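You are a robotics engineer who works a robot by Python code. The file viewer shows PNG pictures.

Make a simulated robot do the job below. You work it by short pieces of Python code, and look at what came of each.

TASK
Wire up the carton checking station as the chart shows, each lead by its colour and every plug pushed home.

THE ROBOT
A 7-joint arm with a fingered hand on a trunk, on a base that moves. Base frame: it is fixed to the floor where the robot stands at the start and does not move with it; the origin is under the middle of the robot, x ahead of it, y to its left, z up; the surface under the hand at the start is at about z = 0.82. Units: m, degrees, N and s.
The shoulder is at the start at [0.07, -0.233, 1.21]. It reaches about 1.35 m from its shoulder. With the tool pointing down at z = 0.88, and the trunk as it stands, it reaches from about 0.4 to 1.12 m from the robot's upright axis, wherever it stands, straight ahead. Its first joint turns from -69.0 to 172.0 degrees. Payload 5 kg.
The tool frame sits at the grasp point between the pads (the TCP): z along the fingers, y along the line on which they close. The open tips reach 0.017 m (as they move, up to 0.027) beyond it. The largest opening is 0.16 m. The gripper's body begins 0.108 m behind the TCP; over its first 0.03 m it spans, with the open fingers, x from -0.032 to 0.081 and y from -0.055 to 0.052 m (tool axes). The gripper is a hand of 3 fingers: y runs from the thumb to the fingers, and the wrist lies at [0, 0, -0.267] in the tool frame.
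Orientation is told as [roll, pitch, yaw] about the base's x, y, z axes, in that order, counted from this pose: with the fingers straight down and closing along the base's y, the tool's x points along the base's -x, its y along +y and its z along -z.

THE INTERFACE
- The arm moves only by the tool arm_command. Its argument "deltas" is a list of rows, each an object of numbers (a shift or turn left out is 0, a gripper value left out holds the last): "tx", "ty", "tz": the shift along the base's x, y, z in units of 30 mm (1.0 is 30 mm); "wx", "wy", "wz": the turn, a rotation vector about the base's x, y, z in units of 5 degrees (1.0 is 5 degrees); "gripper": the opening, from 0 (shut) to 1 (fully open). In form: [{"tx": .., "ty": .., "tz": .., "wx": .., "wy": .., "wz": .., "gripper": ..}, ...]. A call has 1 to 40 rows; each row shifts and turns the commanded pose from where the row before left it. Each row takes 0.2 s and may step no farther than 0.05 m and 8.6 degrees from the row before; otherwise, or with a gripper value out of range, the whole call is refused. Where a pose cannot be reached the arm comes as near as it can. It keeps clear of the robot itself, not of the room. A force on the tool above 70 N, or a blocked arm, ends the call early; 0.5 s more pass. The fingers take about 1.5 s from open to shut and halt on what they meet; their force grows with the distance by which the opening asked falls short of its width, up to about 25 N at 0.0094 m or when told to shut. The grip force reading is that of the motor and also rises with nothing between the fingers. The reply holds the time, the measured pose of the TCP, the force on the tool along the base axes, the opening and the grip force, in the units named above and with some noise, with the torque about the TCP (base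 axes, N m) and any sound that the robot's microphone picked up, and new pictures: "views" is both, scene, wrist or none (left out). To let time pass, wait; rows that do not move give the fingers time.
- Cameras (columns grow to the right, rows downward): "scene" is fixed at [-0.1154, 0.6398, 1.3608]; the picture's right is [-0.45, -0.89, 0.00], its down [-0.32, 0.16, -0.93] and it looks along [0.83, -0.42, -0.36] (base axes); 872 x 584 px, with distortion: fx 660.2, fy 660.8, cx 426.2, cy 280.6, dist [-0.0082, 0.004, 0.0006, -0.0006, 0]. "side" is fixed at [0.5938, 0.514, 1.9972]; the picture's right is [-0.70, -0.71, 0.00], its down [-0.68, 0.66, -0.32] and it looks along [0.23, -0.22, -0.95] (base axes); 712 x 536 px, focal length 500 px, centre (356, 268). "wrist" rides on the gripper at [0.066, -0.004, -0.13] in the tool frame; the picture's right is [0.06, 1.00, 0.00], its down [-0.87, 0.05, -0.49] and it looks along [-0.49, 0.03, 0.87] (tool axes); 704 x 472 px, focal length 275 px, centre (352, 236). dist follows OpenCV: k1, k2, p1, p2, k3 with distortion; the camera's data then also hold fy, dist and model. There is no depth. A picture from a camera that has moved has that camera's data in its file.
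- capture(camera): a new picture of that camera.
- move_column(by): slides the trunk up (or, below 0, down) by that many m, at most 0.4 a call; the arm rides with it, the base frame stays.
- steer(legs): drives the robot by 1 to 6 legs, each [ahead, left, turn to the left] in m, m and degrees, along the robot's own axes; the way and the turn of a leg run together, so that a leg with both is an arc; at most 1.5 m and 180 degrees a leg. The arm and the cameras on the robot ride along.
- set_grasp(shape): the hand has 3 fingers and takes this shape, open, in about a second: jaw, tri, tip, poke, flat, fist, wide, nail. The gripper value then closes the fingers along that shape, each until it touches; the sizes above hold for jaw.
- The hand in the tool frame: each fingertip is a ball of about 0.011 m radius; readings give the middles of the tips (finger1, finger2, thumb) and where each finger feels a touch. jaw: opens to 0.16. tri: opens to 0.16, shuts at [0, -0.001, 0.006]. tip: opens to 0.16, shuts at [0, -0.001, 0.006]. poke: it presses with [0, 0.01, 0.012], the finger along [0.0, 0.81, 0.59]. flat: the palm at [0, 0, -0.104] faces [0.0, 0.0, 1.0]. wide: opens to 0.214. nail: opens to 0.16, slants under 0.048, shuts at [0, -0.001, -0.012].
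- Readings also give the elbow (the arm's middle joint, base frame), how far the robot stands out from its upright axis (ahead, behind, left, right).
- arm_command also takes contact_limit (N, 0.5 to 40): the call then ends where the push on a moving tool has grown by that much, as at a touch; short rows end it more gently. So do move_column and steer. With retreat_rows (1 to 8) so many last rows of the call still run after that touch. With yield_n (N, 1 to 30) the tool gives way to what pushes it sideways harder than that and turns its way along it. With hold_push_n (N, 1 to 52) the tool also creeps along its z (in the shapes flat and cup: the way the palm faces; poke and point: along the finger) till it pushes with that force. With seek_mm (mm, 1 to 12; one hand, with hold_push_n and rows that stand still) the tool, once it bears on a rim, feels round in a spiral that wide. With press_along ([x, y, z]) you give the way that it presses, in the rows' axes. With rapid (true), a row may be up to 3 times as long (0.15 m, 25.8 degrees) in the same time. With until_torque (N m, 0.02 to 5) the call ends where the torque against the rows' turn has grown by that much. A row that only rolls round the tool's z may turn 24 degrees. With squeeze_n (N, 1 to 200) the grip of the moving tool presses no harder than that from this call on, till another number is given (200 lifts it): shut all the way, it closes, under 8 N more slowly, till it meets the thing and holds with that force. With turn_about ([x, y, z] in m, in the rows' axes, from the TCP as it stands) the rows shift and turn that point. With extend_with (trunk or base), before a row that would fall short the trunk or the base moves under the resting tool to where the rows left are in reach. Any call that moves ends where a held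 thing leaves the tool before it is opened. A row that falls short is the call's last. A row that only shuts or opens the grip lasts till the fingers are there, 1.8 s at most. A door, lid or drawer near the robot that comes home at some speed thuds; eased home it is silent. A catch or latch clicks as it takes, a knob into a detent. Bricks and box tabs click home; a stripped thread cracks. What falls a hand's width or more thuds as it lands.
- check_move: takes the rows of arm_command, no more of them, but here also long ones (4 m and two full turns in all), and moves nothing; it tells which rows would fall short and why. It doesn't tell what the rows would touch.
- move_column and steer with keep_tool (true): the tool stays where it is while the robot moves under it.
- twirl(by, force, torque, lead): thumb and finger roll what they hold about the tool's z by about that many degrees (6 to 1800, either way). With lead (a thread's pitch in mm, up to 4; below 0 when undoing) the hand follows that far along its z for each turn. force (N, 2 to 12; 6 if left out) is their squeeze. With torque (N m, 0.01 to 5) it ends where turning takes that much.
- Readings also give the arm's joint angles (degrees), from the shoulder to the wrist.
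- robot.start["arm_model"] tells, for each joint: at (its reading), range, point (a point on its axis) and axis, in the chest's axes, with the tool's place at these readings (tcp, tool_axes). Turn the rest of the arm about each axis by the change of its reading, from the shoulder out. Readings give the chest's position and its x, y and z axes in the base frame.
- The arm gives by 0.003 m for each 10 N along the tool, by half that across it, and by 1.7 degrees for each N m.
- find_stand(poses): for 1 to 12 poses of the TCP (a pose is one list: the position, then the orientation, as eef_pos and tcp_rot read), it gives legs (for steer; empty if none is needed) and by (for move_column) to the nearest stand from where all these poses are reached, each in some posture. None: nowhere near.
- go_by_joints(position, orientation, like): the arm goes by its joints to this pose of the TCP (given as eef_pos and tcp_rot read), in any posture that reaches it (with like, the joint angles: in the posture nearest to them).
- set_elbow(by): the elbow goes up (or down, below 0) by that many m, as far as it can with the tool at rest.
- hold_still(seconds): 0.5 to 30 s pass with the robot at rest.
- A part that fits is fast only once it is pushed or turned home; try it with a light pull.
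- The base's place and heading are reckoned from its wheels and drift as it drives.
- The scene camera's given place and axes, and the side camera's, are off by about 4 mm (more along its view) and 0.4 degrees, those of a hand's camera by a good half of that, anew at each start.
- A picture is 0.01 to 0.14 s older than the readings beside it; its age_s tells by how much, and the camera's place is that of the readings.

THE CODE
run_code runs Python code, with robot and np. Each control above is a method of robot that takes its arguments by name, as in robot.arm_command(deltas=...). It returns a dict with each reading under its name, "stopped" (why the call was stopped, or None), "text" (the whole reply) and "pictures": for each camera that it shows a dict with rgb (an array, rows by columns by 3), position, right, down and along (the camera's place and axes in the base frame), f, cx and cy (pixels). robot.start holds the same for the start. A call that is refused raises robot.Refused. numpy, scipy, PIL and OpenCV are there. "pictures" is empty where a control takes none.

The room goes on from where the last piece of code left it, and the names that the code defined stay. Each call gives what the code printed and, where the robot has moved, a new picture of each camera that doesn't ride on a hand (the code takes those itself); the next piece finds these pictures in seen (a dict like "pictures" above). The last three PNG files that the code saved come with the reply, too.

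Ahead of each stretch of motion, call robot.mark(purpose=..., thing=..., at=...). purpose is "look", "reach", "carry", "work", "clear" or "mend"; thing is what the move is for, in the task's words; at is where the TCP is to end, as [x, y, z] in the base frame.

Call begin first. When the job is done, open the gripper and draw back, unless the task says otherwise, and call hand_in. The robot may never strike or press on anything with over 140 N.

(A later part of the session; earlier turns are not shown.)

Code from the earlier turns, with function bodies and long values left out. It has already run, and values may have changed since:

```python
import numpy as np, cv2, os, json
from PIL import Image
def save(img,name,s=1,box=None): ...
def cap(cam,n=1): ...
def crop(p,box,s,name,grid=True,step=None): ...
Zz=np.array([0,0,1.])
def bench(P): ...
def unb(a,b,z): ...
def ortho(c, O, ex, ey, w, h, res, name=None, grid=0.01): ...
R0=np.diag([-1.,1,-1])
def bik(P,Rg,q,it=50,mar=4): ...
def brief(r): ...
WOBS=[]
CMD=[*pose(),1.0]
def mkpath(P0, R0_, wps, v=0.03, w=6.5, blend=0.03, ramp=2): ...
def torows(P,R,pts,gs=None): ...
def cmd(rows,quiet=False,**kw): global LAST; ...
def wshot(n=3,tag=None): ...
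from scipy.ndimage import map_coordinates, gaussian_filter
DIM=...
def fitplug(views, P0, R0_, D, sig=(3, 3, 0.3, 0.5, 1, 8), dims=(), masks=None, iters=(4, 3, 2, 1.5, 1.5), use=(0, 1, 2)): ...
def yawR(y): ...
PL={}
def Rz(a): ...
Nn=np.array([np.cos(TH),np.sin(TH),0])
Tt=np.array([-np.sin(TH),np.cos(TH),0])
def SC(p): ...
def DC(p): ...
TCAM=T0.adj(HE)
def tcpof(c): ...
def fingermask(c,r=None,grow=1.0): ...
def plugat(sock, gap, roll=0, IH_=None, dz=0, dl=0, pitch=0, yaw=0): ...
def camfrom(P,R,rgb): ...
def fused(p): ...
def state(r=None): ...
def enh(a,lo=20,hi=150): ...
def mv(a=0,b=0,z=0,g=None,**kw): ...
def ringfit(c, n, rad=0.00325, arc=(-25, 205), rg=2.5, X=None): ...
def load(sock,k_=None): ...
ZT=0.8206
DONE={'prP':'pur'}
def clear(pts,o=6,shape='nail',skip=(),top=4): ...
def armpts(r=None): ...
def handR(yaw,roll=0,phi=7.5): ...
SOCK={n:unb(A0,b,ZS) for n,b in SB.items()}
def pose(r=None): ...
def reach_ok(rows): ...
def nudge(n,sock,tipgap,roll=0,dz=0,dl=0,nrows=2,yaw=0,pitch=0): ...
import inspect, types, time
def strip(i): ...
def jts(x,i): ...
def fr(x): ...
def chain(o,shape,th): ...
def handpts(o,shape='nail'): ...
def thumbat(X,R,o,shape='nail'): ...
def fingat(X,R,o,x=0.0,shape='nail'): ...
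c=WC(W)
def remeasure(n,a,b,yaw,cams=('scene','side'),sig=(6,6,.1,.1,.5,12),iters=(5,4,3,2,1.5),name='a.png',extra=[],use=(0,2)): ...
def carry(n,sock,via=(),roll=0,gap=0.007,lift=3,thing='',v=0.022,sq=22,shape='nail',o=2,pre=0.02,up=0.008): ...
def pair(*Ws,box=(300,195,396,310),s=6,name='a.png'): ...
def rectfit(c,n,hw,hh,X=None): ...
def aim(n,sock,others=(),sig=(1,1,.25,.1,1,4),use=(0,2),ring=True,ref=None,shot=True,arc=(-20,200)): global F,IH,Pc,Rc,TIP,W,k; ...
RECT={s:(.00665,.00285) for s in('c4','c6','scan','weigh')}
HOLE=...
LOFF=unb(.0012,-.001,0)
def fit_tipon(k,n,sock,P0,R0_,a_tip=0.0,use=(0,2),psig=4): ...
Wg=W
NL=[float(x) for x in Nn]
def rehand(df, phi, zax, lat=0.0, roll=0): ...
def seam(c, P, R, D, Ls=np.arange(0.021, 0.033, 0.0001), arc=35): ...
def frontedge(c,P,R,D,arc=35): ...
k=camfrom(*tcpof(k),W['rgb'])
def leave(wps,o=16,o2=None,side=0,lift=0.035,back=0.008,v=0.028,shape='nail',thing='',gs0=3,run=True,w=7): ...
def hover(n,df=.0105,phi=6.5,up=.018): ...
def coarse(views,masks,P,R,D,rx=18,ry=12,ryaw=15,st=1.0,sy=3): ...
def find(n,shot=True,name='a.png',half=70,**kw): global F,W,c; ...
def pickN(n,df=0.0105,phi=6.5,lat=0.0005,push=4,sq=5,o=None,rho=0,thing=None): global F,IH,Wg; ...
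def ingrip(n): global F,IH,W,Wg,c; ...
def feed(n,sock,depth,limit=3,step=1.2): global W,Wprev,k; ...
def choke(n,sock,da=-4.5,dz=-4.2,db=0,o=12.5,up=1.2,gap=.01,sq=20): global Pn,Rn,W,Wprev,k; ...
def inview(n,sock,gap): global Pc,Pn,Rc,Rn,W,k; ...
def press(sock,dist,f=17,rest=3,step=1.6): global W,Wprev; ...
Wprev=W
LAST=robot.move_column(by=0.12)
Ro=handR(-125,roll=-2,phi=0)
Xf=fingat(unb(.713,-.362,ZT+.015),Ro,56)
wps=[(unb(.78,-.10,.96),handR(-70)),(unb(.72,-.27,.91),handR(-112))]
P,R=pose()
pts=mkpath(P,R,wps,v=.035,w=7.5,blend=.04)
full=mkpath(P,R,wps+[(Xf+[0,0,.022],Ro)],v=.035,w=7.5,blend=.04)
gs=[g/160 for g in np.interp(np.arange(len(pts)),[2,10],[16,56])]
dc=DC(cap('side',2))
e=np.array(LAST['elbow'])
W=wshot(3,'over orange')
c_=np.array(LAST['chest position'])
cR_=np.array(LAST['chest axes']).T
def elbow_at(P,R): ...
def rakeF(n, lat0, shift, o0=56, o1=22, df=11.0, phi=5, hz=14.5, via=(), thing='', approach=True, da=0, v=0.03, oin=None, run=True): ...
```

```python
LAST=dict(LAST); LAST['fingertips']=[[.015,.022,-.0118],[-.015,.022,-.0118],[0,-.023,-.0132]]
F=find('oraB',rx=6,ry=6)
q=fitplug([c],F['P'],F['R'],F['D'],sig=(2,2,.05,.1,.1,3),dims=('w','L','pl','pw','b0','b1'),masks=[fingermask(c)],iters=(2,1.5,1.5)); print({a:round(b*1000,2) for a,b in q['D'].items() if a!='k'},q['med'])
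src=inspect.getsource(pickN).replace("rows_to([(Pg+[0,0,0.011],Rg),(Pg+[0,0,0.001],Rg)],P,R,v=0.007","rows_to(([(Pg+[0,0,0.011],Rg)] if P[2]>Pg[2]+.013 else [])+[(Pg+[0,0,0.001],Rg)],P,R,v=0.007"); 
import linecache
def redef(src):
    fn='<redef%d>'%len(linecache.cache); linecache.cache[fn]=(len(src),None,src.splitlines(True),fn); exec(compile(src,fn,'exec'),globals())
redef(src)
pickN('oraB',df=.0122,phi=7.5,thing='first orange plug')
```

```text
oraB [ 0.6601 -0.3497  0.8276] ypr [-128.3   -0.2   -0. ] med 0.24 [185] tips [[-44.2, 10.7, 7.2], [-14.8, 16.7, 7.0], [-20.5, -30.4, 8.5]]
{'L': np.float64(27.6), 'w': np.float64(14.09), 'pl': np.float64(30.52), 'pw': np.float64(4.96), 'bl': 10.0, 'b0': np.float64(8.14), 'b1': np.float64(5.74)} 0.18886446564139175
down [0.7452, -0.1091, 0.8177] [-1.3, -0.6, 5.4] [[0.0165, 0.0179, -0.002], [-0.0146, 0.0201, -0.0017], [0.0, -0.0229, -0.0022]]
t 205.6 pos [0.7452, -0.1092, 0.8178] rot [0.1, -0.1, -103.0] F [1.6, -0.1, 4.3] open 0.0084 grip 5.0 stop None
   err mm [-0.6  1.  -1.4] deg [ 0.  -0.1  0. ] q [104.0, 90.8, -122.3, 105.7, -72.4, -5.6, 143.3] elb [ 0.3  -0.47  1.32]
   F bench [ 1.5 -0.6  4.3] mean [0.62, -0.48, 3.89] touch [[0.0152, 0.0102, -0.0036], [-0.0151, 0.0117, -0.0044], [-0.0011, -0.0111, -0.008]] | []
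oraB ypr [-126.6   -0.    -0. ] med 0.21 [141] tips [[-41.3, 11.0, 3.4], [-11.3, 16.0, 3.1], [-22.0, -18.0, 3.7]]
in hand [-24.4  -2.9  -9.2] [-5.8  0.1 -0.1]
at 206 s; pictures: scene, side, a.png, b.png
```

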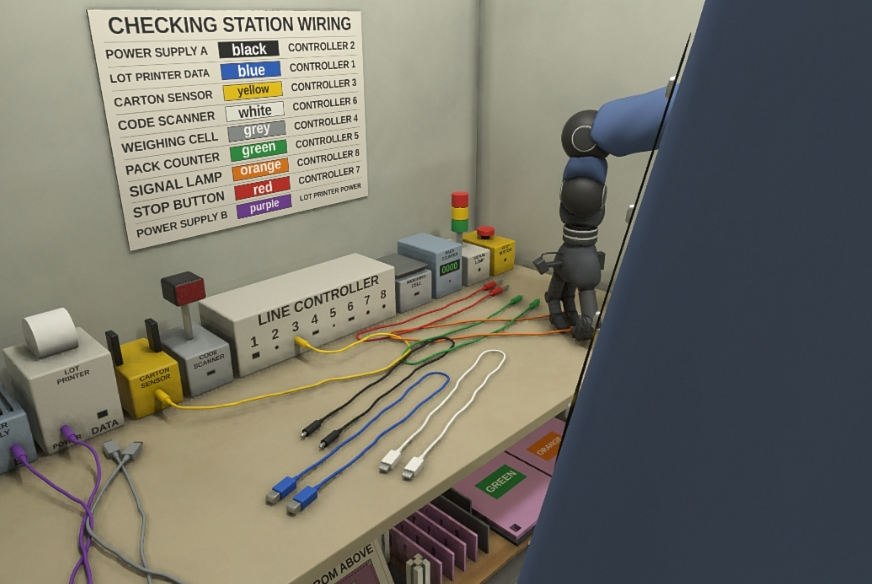

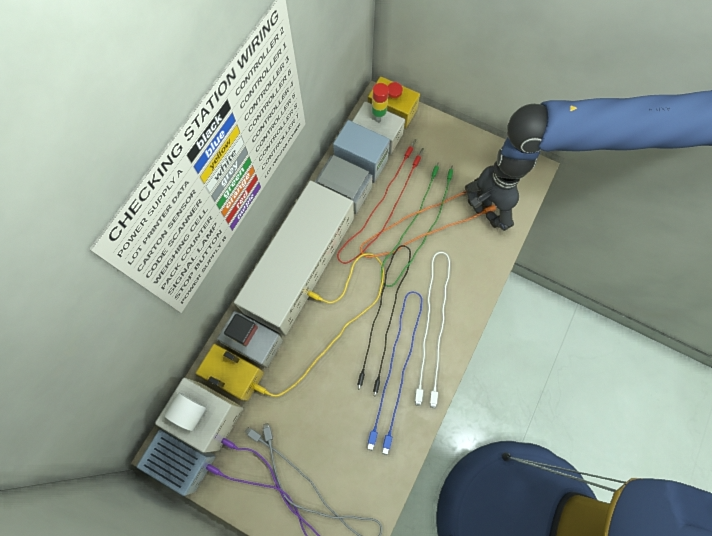

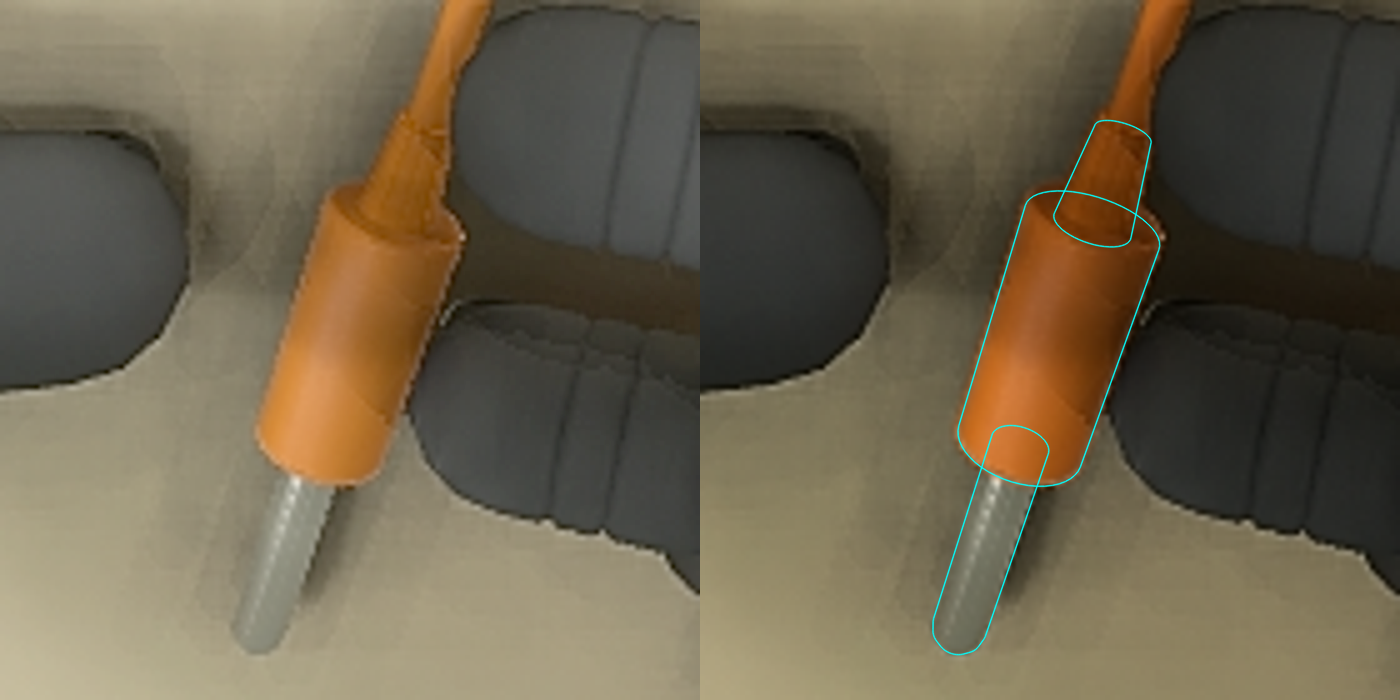

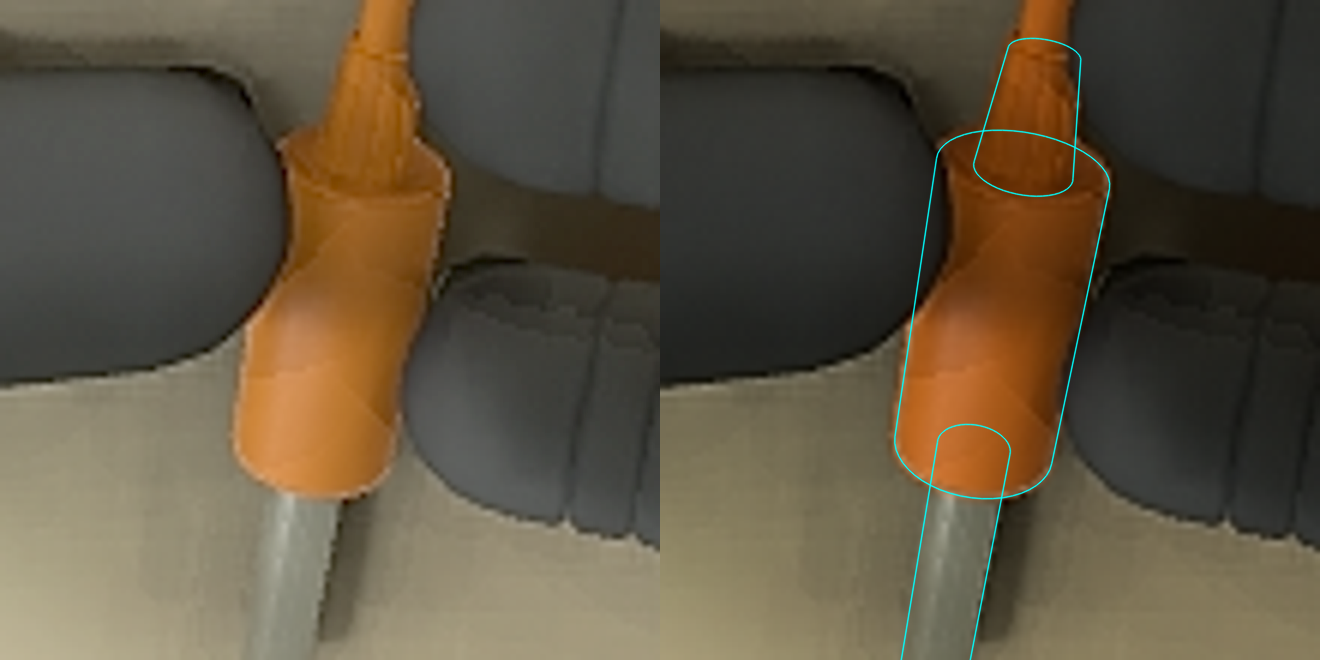

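```python
for kd in('ora','red'): DIM[kd]=dict(k='r',L=.0273,w=.0139,pl=.0303,pw=.0062,bl=.01,b0=.008,b1=.0056)
ingrip('oraB')
carry('oraB','c8',via=[(unb(.70,-.30,.885),handR(-105)),(unb(.83,-.15,.895),handR(-15))],thing='orange plug to CONTROLLER 8',sq=7,gap=.006,v=.026)
HOLE.update(c7=.0036,c8=.0036)
aim('oraB','c8',['c7'],sig=(.7,1,.5,.1,1.5,4),use=(0,1,2)); save(W['rgb'],'w.png',1.5)
```

```text
oraB ypr [-126.4    0.    -0. ] med 0.18 [140] tips [[-41.3, 11.1, 3.4], [-11.2, 16.0, 3.2], [-22.0, -17.9, 3.7]]
in hand [-24.4  -2.9  -9.1] [-5.6  0.1 -0.1]
24 rows {'oraA': (30.3, 'f2.1.00'), 'ctl': (36.6, 'f2.0.00'), 'weigh': (40.9, 'th.2.00'), 'grnB': (81.8, 'f1.1.50')} end {'table': (22.8, 'f1.0.00'), 'ctl': (36.6, 'f2.0.00'), 'weigh': (40.9, 'th.2.00'), 'count': (86.5, 'th.2.00')} home {'ctl': (0.3, 'f2.0.00'), 'weigh': (4.6, 'th.2.00'), 'table': (22.8, 'f1.0.00'), 'count': (72.3, 'th.2.00')}
lift 0.0067 4.8 [[0.0128, 0.0039, -0.0092], [-0.0138, 0.0049, -0.0102], [0.0, -0.0066, -0.0112]]
t 212.4 pos [0.9043, 0.1584, 0.8411] rot [0.1, -0.6, 23.6] F [-0.1, -0.2, 0.2] open 0.0067 grip 7.3 stop None
   err mm [-0.3 -0.3 -1.3] deg [ 0.2 -0.4  0.2] q [100.3, 59.2, -121.5, 91.1, -66.7, 4.2, 34.1] elb [ 0.56 -0.33  1.37]
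   F bench [-0.2 -0.2  0.2] mean None touch [[0.0123, 0.004, -0.0087], [-0.0145, 0.0052, -0.01], [-0.0007, -0.0067, -0.0115]] | []
[[0.015, 0.0113, -0.012], [-0.0149, 0.0133, -0.0115], [0.0007, -0.0156, -0.013]]
loc shift [ 0.44 -0.08  0.16] [-0.01 -0.01 -0.01] {'c8': [-0.0, -0.0], 'c7': [0.7, 0.2]}
in hand [-24.2  -2.7  -9. ] [-6.5 -0.2 -0.1] [0.29 0.05 0.35 0.1  0.53 0.15] tips [[-40.5, 9.5, 3.2], [-11.1, 14.9, 2.6], [-23.3, -15.6, 4.1]]
tip rel socket [-3.9 -1.9 -0.6] ypr [-0.8 -0.9  0.1]
at 212 s; pictures: scene, side, b.png, a.png, w.png
```

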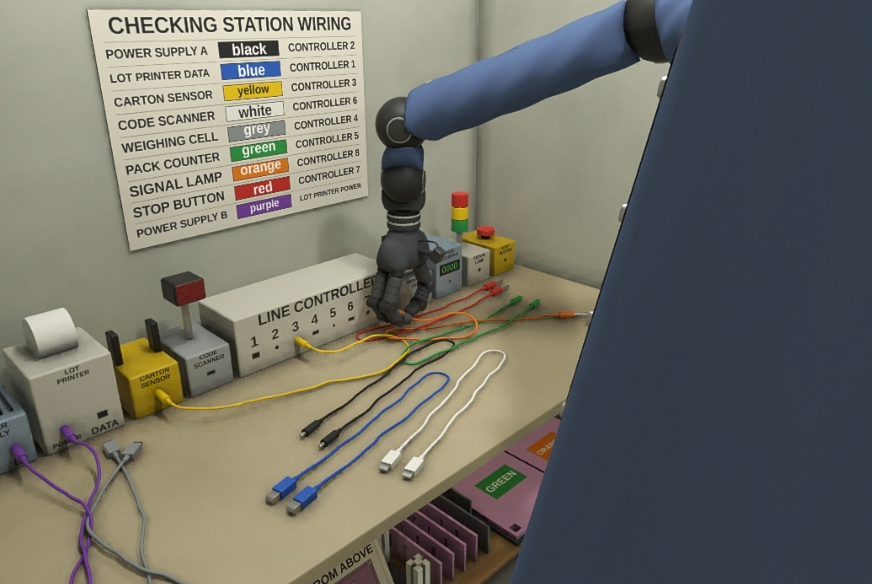

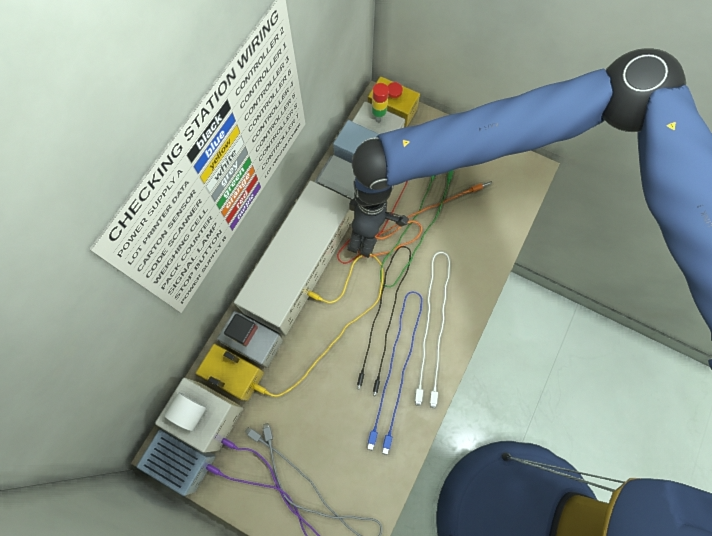

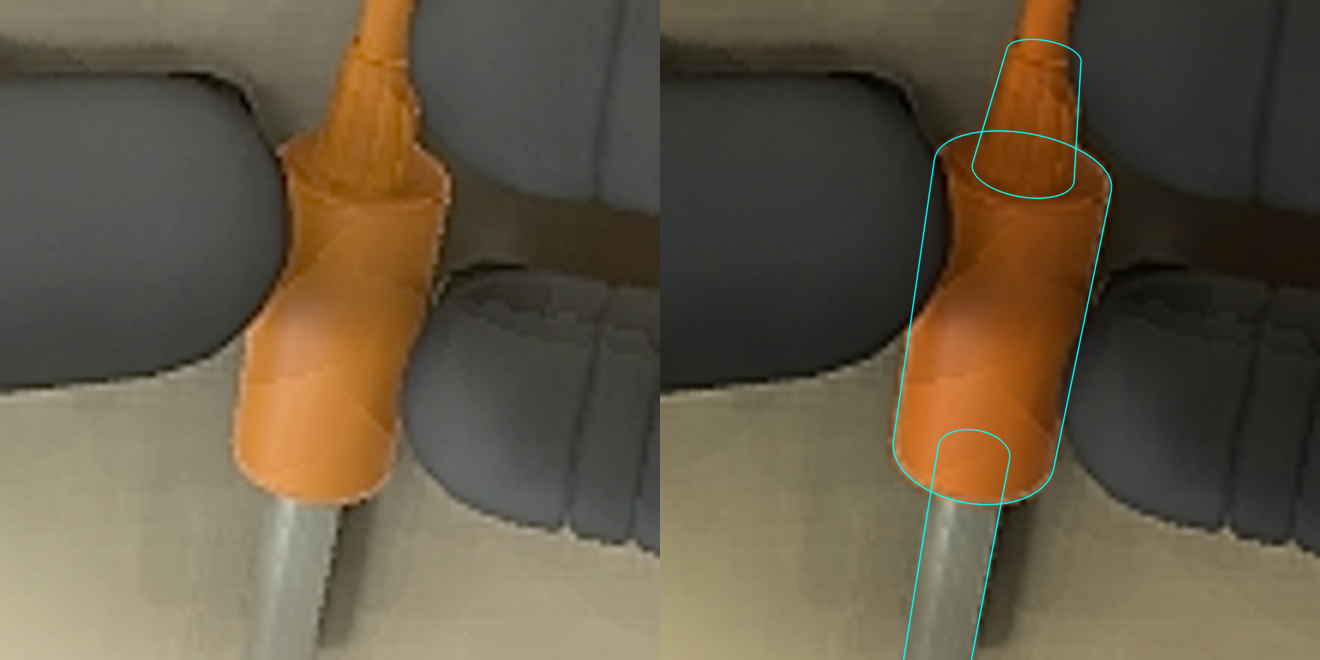

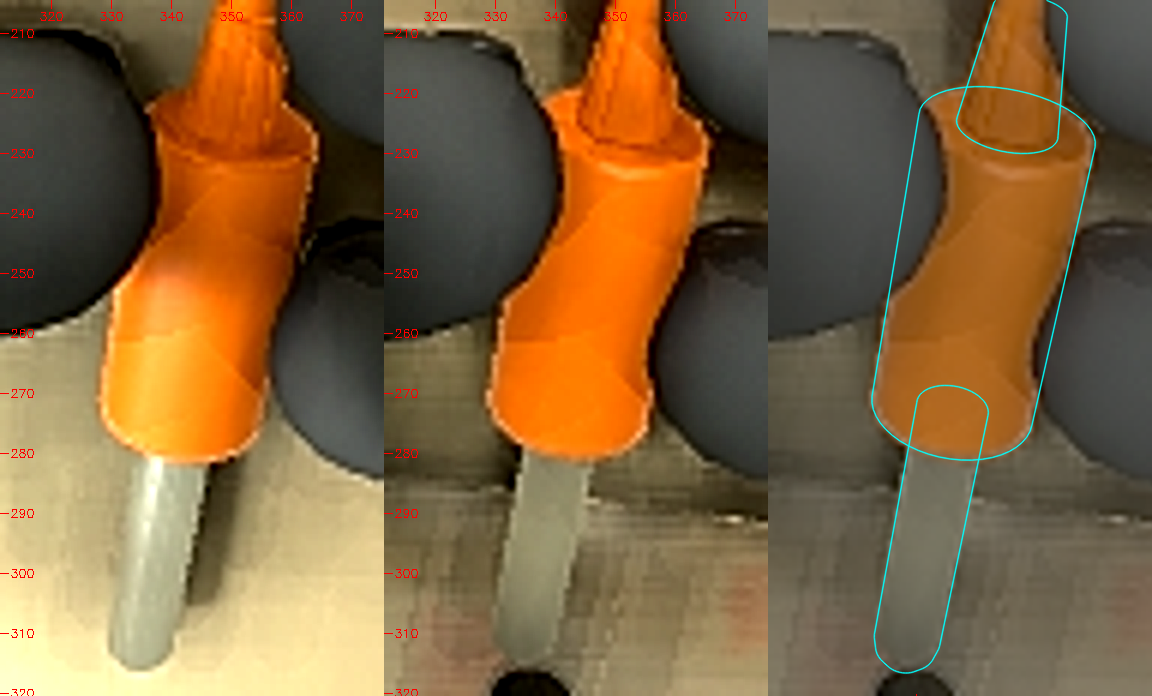

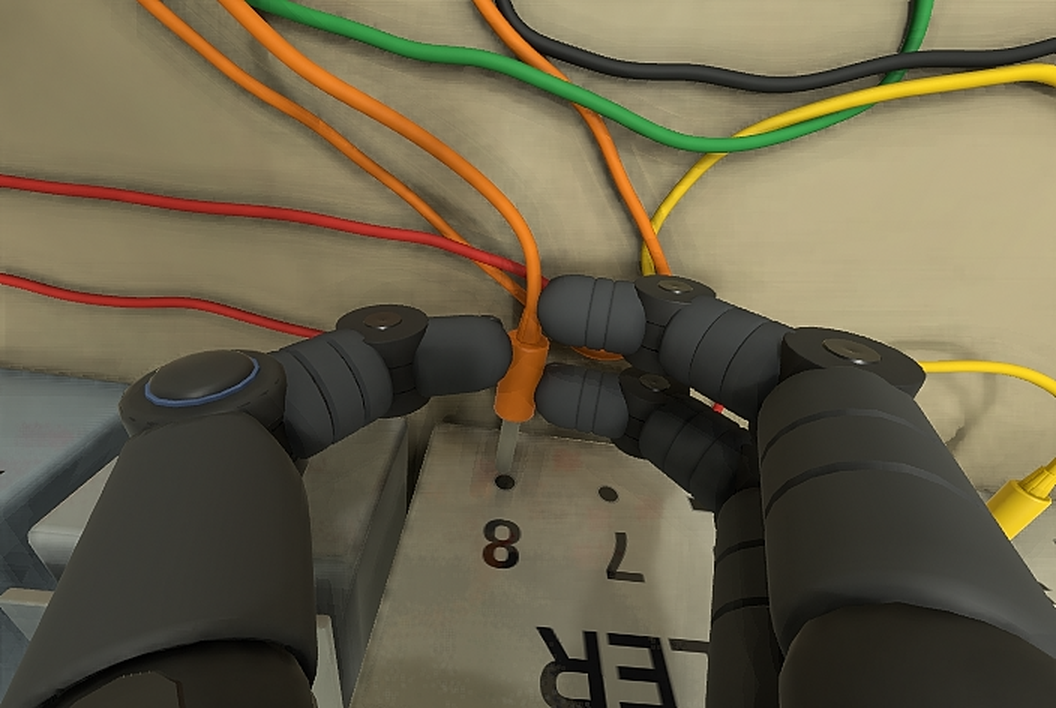

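```python
src=inspect.getsource(aim).replace("uv=k.proj(F['P']-F['R'][:,0]*.006)","cen=F['P']+F['R'][:,0]*(D['pl']-.024)*.55; uv=k.proj(cen)").replace("F['P']-F['R'][:,0]*.006,58","cen,58"); redef(src)
robot.mark(purpose='work',thing='orange plug into CONTROLLER 8',at=plugat('c8',0)[0].tolist())
r=cmd(nudge('oraB','c8',0.002,nrows=2)); state()
aim('oraB','c8',['c7'],sig=(.5,.5,.4,.1,1.5,2),use=(0,1,2),arc=(0,180))
Image.fromarray(np.hstack([enh(crop(w_,(320,295,356,331),14,None,step=5),20,170) for w_ in (Wg,WOBS[-2],W)])).save('b.png')
```

```text
t 213.1 pos [0.9074, 0.1597, 0.8433] rot [0.1, 0.4, 24.0] F [0.6, -0.7, -0.1] open 0.0067 grip 7.0 stop None
   err mm [-1.1  0.6  0.7] deg [-0.1  0.2 -0.3] q [100.4, 58.4, -121.5, 90.0, -67.6, 5.3, 33.3] elb [ 0.57 -0.32  1.37]
   F bench [ 0.4 -0.8 -0.1] mean None touch [[0.0127, 0.0041, -0.0091], [-0.0138, 0.0049, -0.0106], [-0.001, -0.0063, -0.0109]] | []
loc shift [ 0.37 -0.5   0.1 ] [-0.01 -0.01 -0.03] {'c8': [-0.0, -0.0], 'c7': [0.5, 0.2]}
in hand [-24.1  -2.7  -8.9] [-6.4  1.2 -0.1] [0.24 0.05 0.29 0.1  0.39 0.16] tips [[-40.5, 9.6, 2.3], [-11.0, 14.9, 2.4], [-23.3, -15.6, 3.6]]
tip rel socket [-1.1 -0.6  0.5] ypr [-0.2  1.5 -0. ]
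at 213 s; pictures: scene, side, a.png, b.png
```

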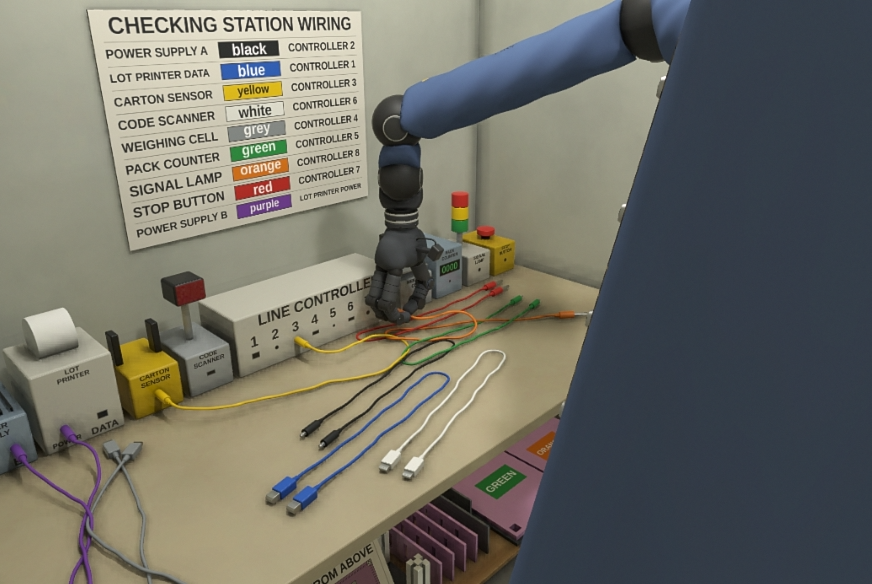

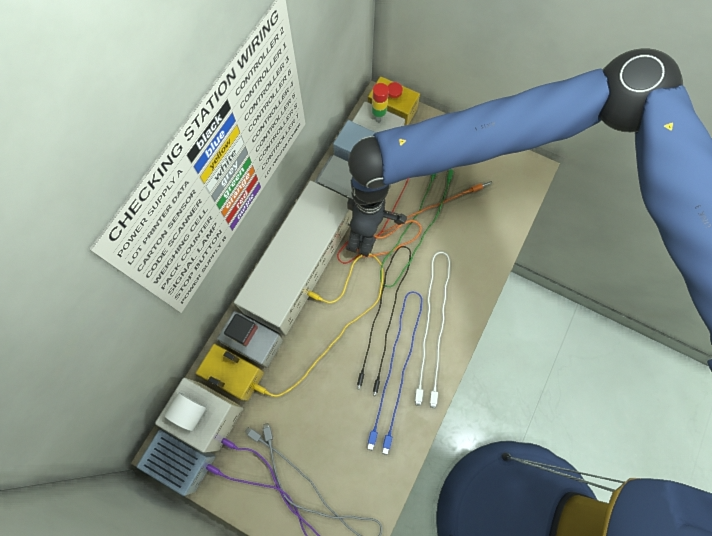

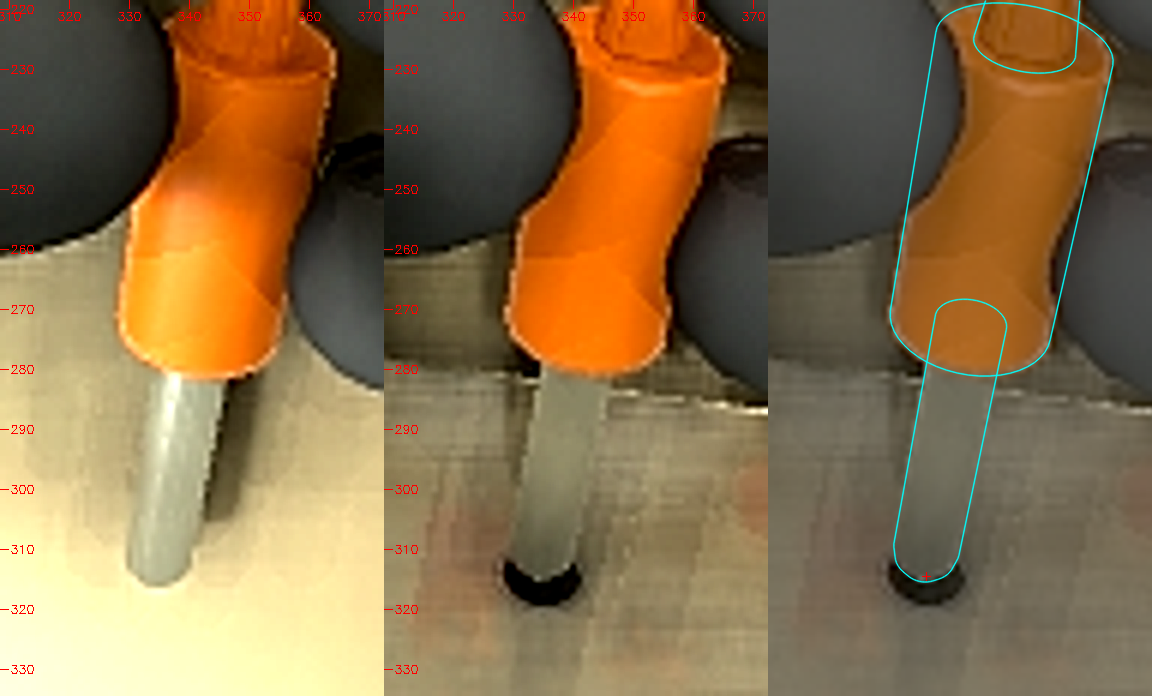

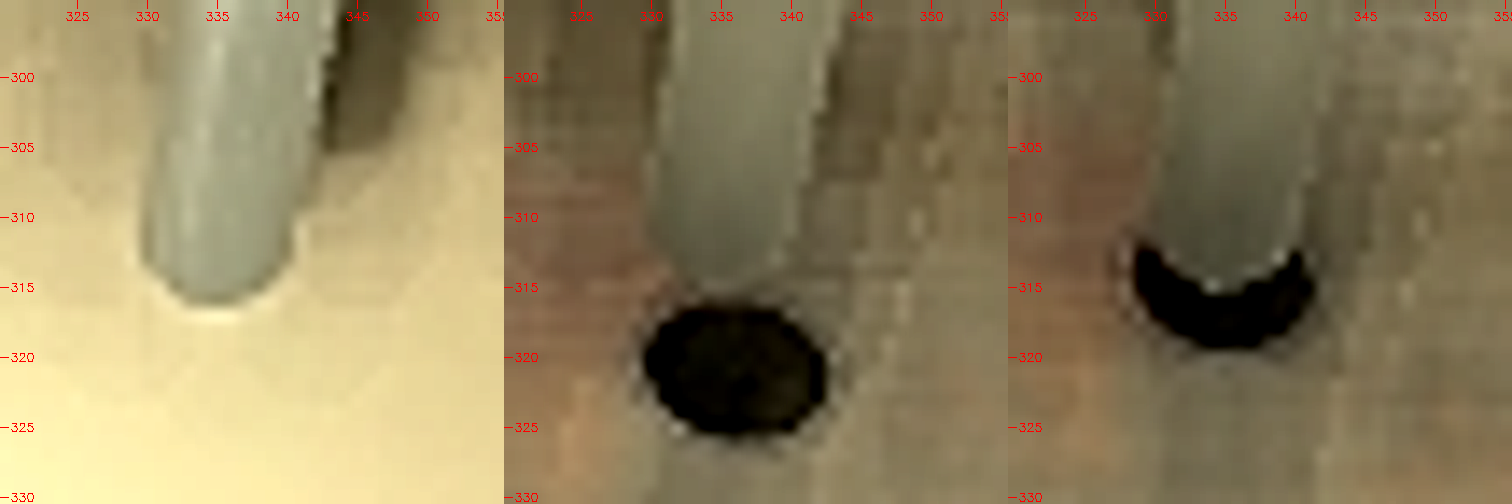

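```python
def feed(n,sock,depth,limit=3,step=1.2,roll=0):
    global W,Wprev,k
    Ps=pose()[0]; Wprev=W; g0=max(0.2,-TIP[0]-0.7)
    rows=nudge(n,sock,g0/1000,nrows=1,roll=roll); tot=depth+g0; N=int(np.ceil(tot/step)); CMD[0],CMD[1]=pose()
    r=cmd(rows+[mv(tot/N)]*N,contact_limit=limit); state()
    d=bench(pose()[0]-Ps)*1000; print('moved',d.round(1),'depth',round(d[0]+TIP[0],1))
    W=wshot(3,'feed '+sock); pair(Wprev,W,box=(296,205,392,330))
feed('oraB','c8',26,limit=3.5,step=1.6)
```

```text
t 215.5 pos [0.9175, 0.1633, 0.8423] rot [-0.1, -1.0, 24.5] F [-0.9, 0.9, 1.3] open 0.0067 grip 7.2 stop stopped in row 9: the force on the tool changed by as much as was asked; the commanded pose now lies on the row's line, as far along as the tool got
   err mm [-16.6  -0.1   0.9] deg [-0.1  0.1  0.3] q [99.9, 58.2, -121.1, 89.4, -66.7, 4.5, 32.7] elb [ 0.57 -0.32  1.37]
   F bench [-0.6  1.1  1.3] mean None touch [[0.0127, 0.0042, -0.0093], [-0.0138, 0.0052, -0.0101], [-0.0008, -0.0073, -0.0115]] | []
moved [10.7  0.3 -1. ] depth 9.6
at 216 s; pictures: scene, side, a.png
```

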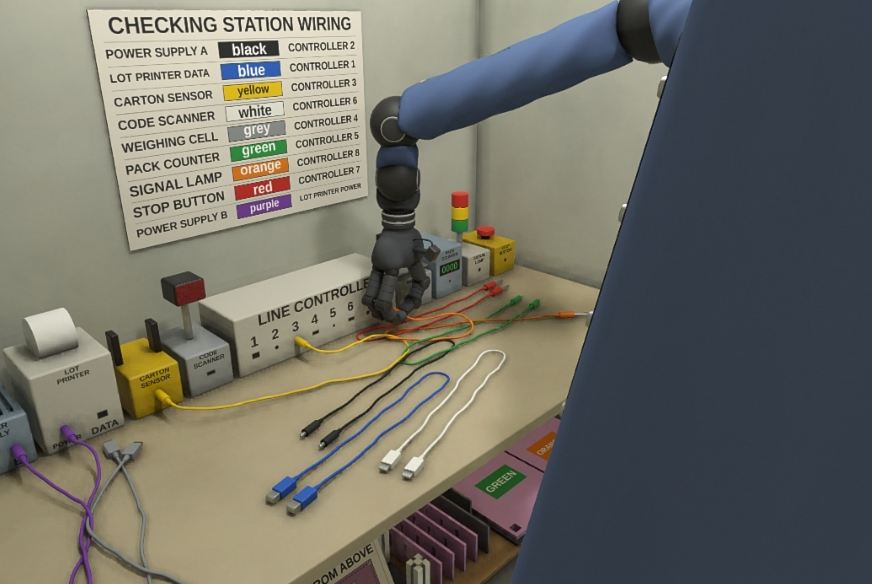

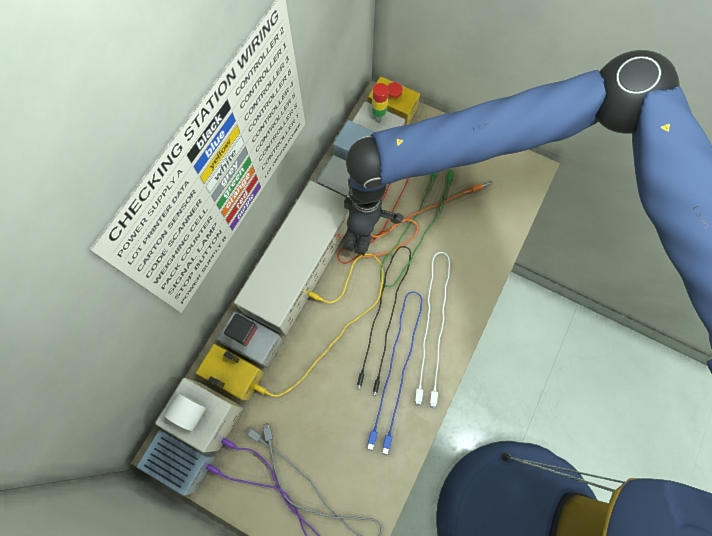

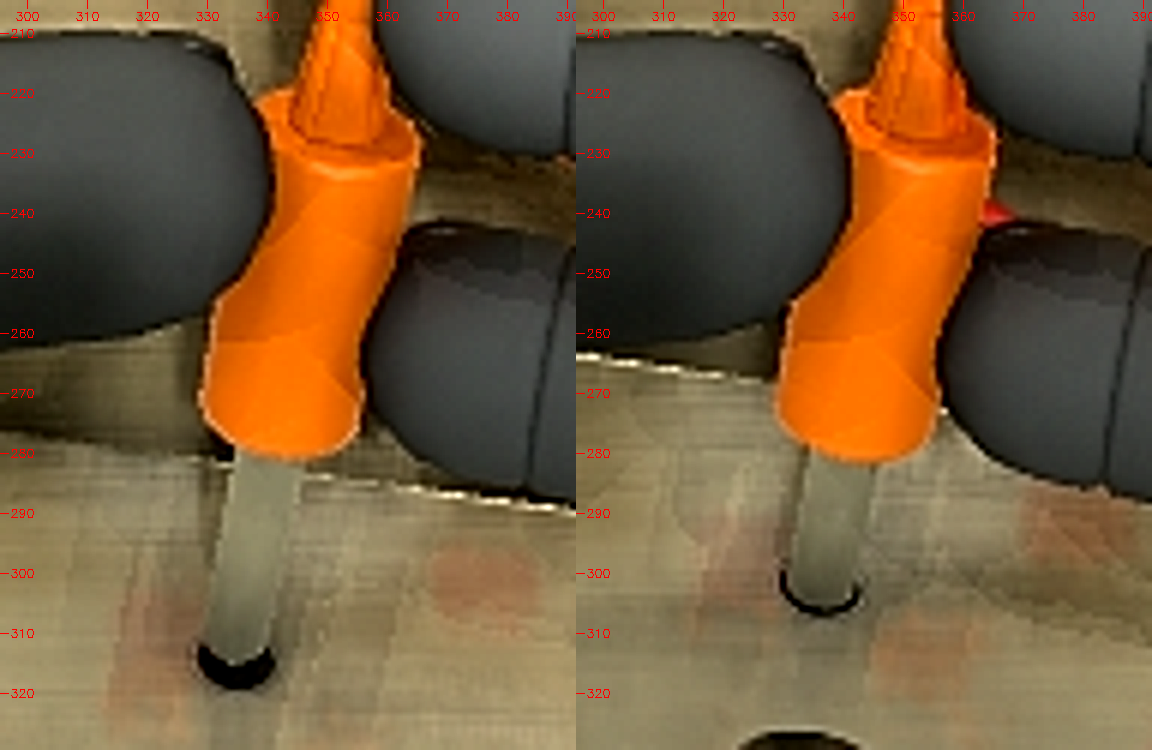

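```python
Ps=pose()[0]; CMD[0],CMD[1]=pose(); Wprev=W
r=cmd([mv(0.3,0.3,0.9),{}],squeeze_n=20); state()
r=cmd([mv(1.5)]*6+[{}],hold_push_n=15,press_along=NL); state()
print('moved',(bench(pose()[0]-Ps)*1000).round(1),r['fingertips'])
W=wshot(3,'c8 press'); pair(Wprev,W,box=(296,205,392,330)); load('c8')
```

```text
t 216.3 pos [0.9171, 0.1636, 0.8426] rot [-0.1, -0.9, 24.5] F [0.6, 0.0, 0.1] open 0.0052 grip 20.3 stop None
   err mm [-0.6  0.1 -0.6] deg [-0.   0.1  0. ] q [99.9, 58.2, -121.1, 89.4, -66.8, 4.5, 32.8] elb [ 0.57 -0.32  1.37]
   F bench [ 0.6 -0.2  0.1] mean None touch [[0.0128, 0.0046, -0.0095], [-0.0141, 0.0043, -0.0084], [-0.0013, -0.0071, -0.011]] | []
t 218.0 pos [0.9256, 0.1663, 0.8427] rot [-0.2, -0.9, 24.5] F [-15.1, -6.1, 4.5] open 0.0049 grip 19.7 stop None
   err mm [-0.7  0.1 -0.5] deg [-0.1  0.  -0. ] q [99.5, 57.2, -120.8, 87.5, -66.8, 5.1, 32.0] elb [ 0.58 -0.31  1.37]
   F bench [-16.2  -1.2   4.5] mean None touch [[0.0138, 0.0037, -0.01], [-0.0147, 0.0053, -0.0089], [-0.0015, -0.0057, -0.0109]] | []
moved [8.6 0.4 0.4] [[0.0156, 0.0126, -0.0122], [-0.0149, 0.0133, -0.0115], [0.0003, -0.0138, -0.014]]
   load F [-16.2  -1.2   4.5] M about socket [0.022 0.202 0.046]
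at 218 s; pictures: scene, side, a.png
```

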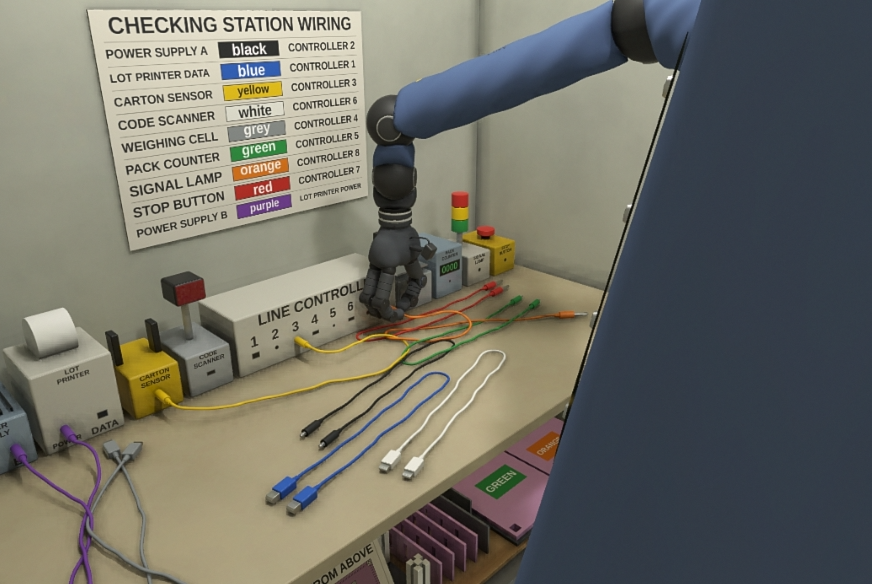

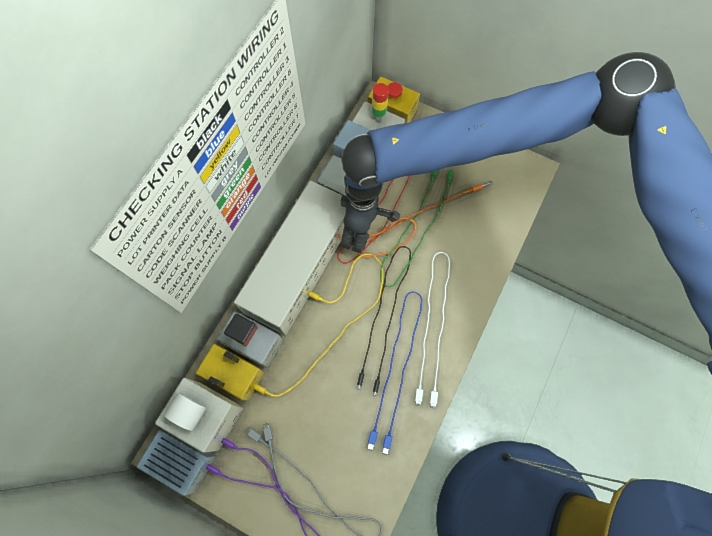

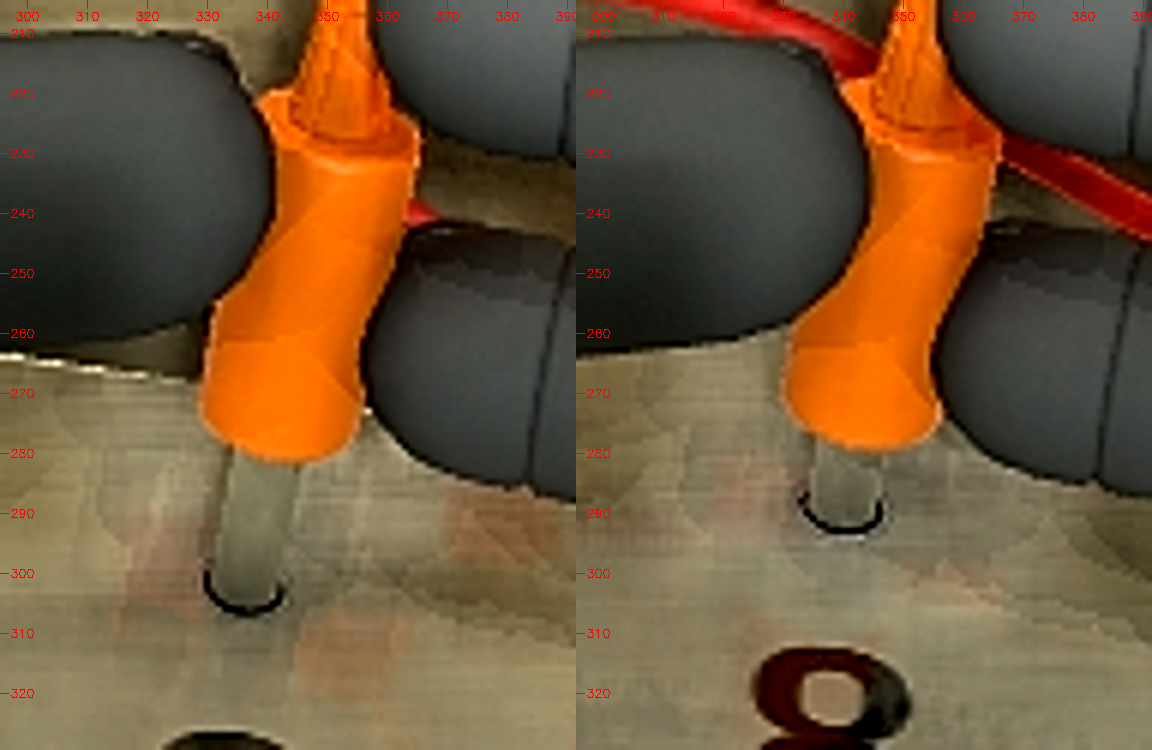

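```python
def pressloop(sock,dist,f=16,nmax=4,step=1.5,nr=4,box=(296,205,392,330)):
    global W,Wprev
    Ps=pose()[0]; Wprev=W; snap=False
    for it in range(nmax):
        CMD[0],CMD[1]=pose(); Fv=bench(np.array(LAST['wrist_force'],float)); done=(pose()[0]-Ps)@Nn*1000
        dz=float(np.clip(.33*Fv[2],-1.6,1.8)) if abs(Fv[2])>1 else 0; db=float(np.clip(.2*Fv[1],-1,1)) if abs(Fv[1])>1.2 else 0
        left=dist-done; n_=int(np.clip(round(left/step),1,nr)); st=step if -Fv[0]<f+2 else .6
        r=cmd([mv(st,db/2,dz/2),mv(st if n_>1 else 0,db/2,dz/2)]+[mv(st)]*max(0,n_-2)+([{},{}] if left<nr*step+1.5 else []),hold_push_n=f,press_along=NL,quiet=True)
        snap='snap' in r['text']; print(it,'moved',(bench(pose()[0]-Ps)*1000).round(1),'F',bench(np.array(r['wrist_force'],float)).round(1),r['opening'],r['finger_force'],r['stopped'],'SNAP' if snap else '')
        if snap or r['stopped'] or (pose()[0]-Ps)@Nn*1000>dist+2.5: break
    state(); W=wshot(3,sock+' press'); pair(Wprev,W,box=box); return snap
pressloop('c8',12,nmax=3)
```

```text
0 moved [ 3.9 -0.3  1.1] F [-14.7  -1.9   3.8] 0.0048 19.6 None 
1 moved [11.3 -0.5  1.6] F [-9.8 -1.6  0.1] 0.0044 20.2 None SNAP
   F bench [-9.8 -1.6  0.1] mean None touch [[0.0144, 0.0045, -0.0082], [-0.0139, 0.0049, -0.0107], [-0.0014, -0.0061, -0.01]] | ['heard: snap']
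at 220 s; pictures: scene, side, a.png
```

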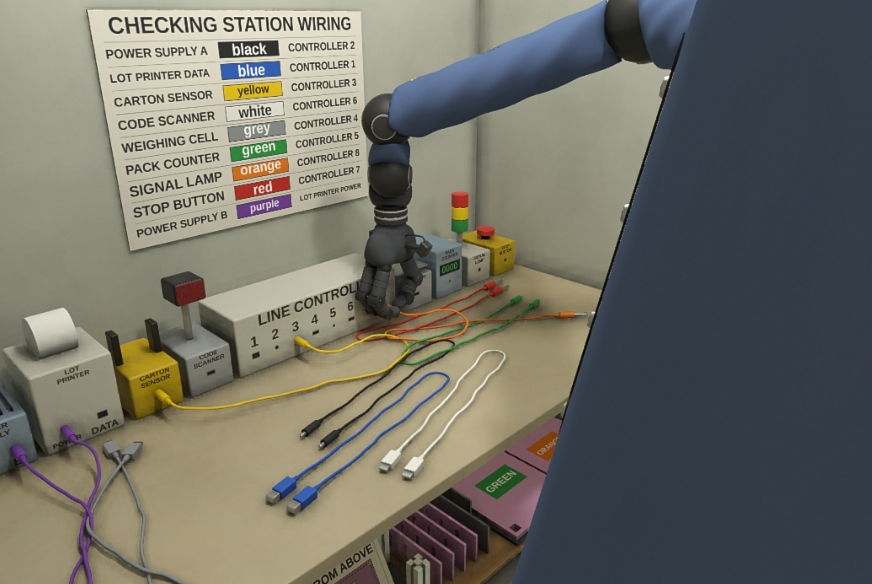

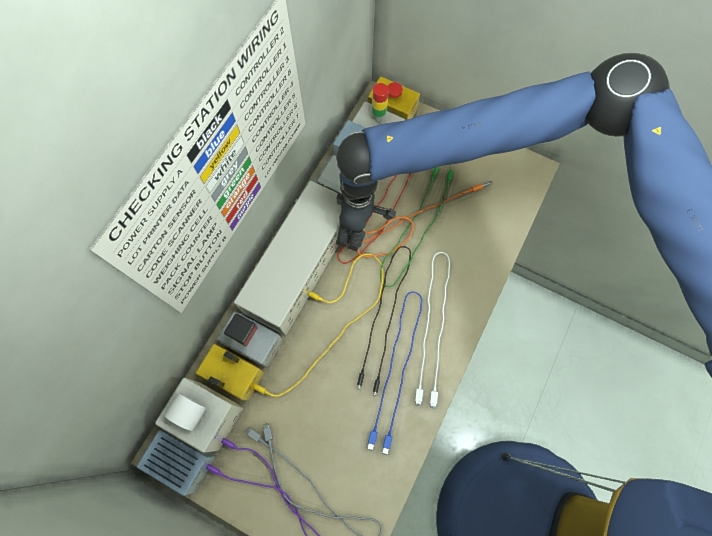

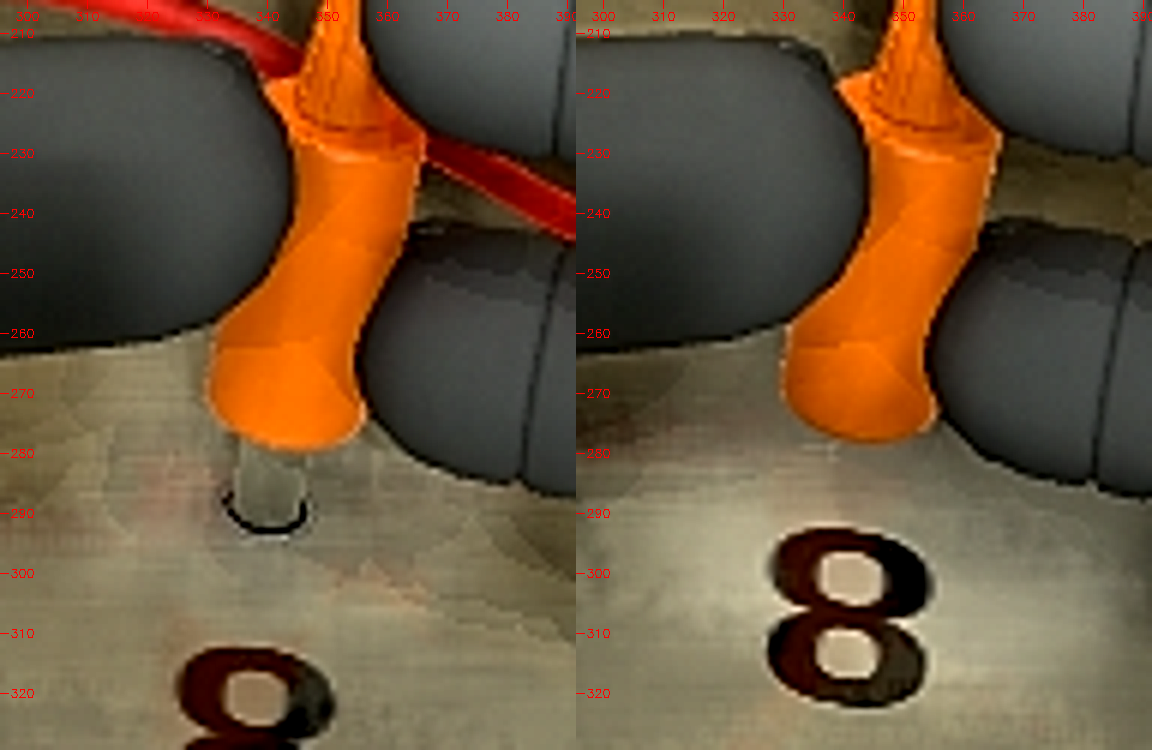

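```python
def camof(w_): k_=fused(w_); k_=camfrom(*tcpof(k_),w_['rgb']); k_.p=k_.p+LOFF; return k_
def faceloc(w_ref,w_cur,sock,cen=(0,.02),size=(.03,.022),arc=(0,180)):
    kr=camof(w_ref); u=rectfit(kr,sock,*RECT[sock]) if sock in RECT else ringfit(kr,sock,rad=HOLE[sock],arc=arc)
    kr.p=kr.p+(SOCK[sock]-kr.onplane(u,SOCK[sock],Nn)); kc=camof(w_cur); O=SOCK[sock]+Tt*cen[0]+Zz*cen[1]; res=.0001
    A=ortho(kr,O,-Tt,-Zz,*size,res,None,grid=0).mean(2).astype(np.float32); B=ortho(kc,O,-Tt,-Zz,size[0]+.012,size[1]+.012,res,None,grid=0).mean(2).astype(np.float32)
    hp=lambda x:x-gaussian_filter(x,25); m=cv2.matchTemplate(hp(B),hp(A),cv2.TM_CCOEFF_NORMED); y,x=np.unravel_index(m.argmax(),m.shape)
    kc.p=kc.p+Tt*(x-(m.shape[1]-1)/2)*res+Zz*(y-(m.shape[0]-1)/2)*res; return kc,m.max()
def gapof(kc,sock,kd):
    g_=.001
    for it in range(3): g_-=frontedge(kc,SOCK[sock]-Nn*g_,yawR(0),DIM[kd])
    return g_*1000
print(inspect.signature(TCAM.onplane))
tags=[w_['tag'] for w_ in WOBS]; last=lambda t:[w_ for w_ in WOBS if w_['tag']==t][-1]
for ref,cur,s,kd in(('aim c8','c8 press','c8','ora'),('aim c3','c3 home','c3','yel'),('aim carton','carton press3','carton','yel')):
    kc,m=faceloc(last(ref),last(cur),s); print(s,round(m,2),'gap',round(gapof(kc,s,kd),1))
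```

```text
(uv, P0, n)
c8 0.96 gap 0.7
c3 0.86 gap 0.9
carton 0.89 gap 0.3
at 220 s; pictures: none, as the robot has not moved
```

```python
CMD[0],CMD[1]=pose(); r=cmd([mv(.8),{},{}],hold_push_n=16,press_along=NL); state()
W=wshot(3,'c8 home'); kc,m=faceloc(last('aim c8'),W,'c8'); print(m,gapof(kc,'c8','ora')); DONE['c8']='ora'
S_=cap('scene',6); D_=cap('side',6); sc,dc=SC(S_),DC(D_)
ortho(sc,unb(.80,-.27,ZT+.006),-Tt,-Nn,.56,.40,.0005,'b.png',grid=.02)
ortho(dc,unb(.80,-.27,ZT+.006),-Tt,-Nn,.56,.40,.0005,'c.png',grid=.02)
```

```text
t 220.9 pos [0.9371, 0.1691, 0.8432] rot [-0.1, -0.8, 24.4] F [-13.2, -5.9, 1.9] open 0.0044 grip 19.9 stop None
   err mm [-0.3 -0.4 -1.1] deg [-0.  -0.  -0.1] q [99.2, 56.2, -120.5, 85.6, -67.0, 5.9, 31.3] elb [ 0.58 -0.31  1.37]
   F bench [-14.4  -1.6   1.9] mean [-11.95, -5.26, 0.97] touch [[0.0137, 0.0038, -0.0085], [-0.0146, 0.0045, -0.0108], [-0.0011, -0.0063, -0.0097]] | []
0.9635351 0.10000000000002282
at 221 s; pictures: scene, side, b.png, c.png
```

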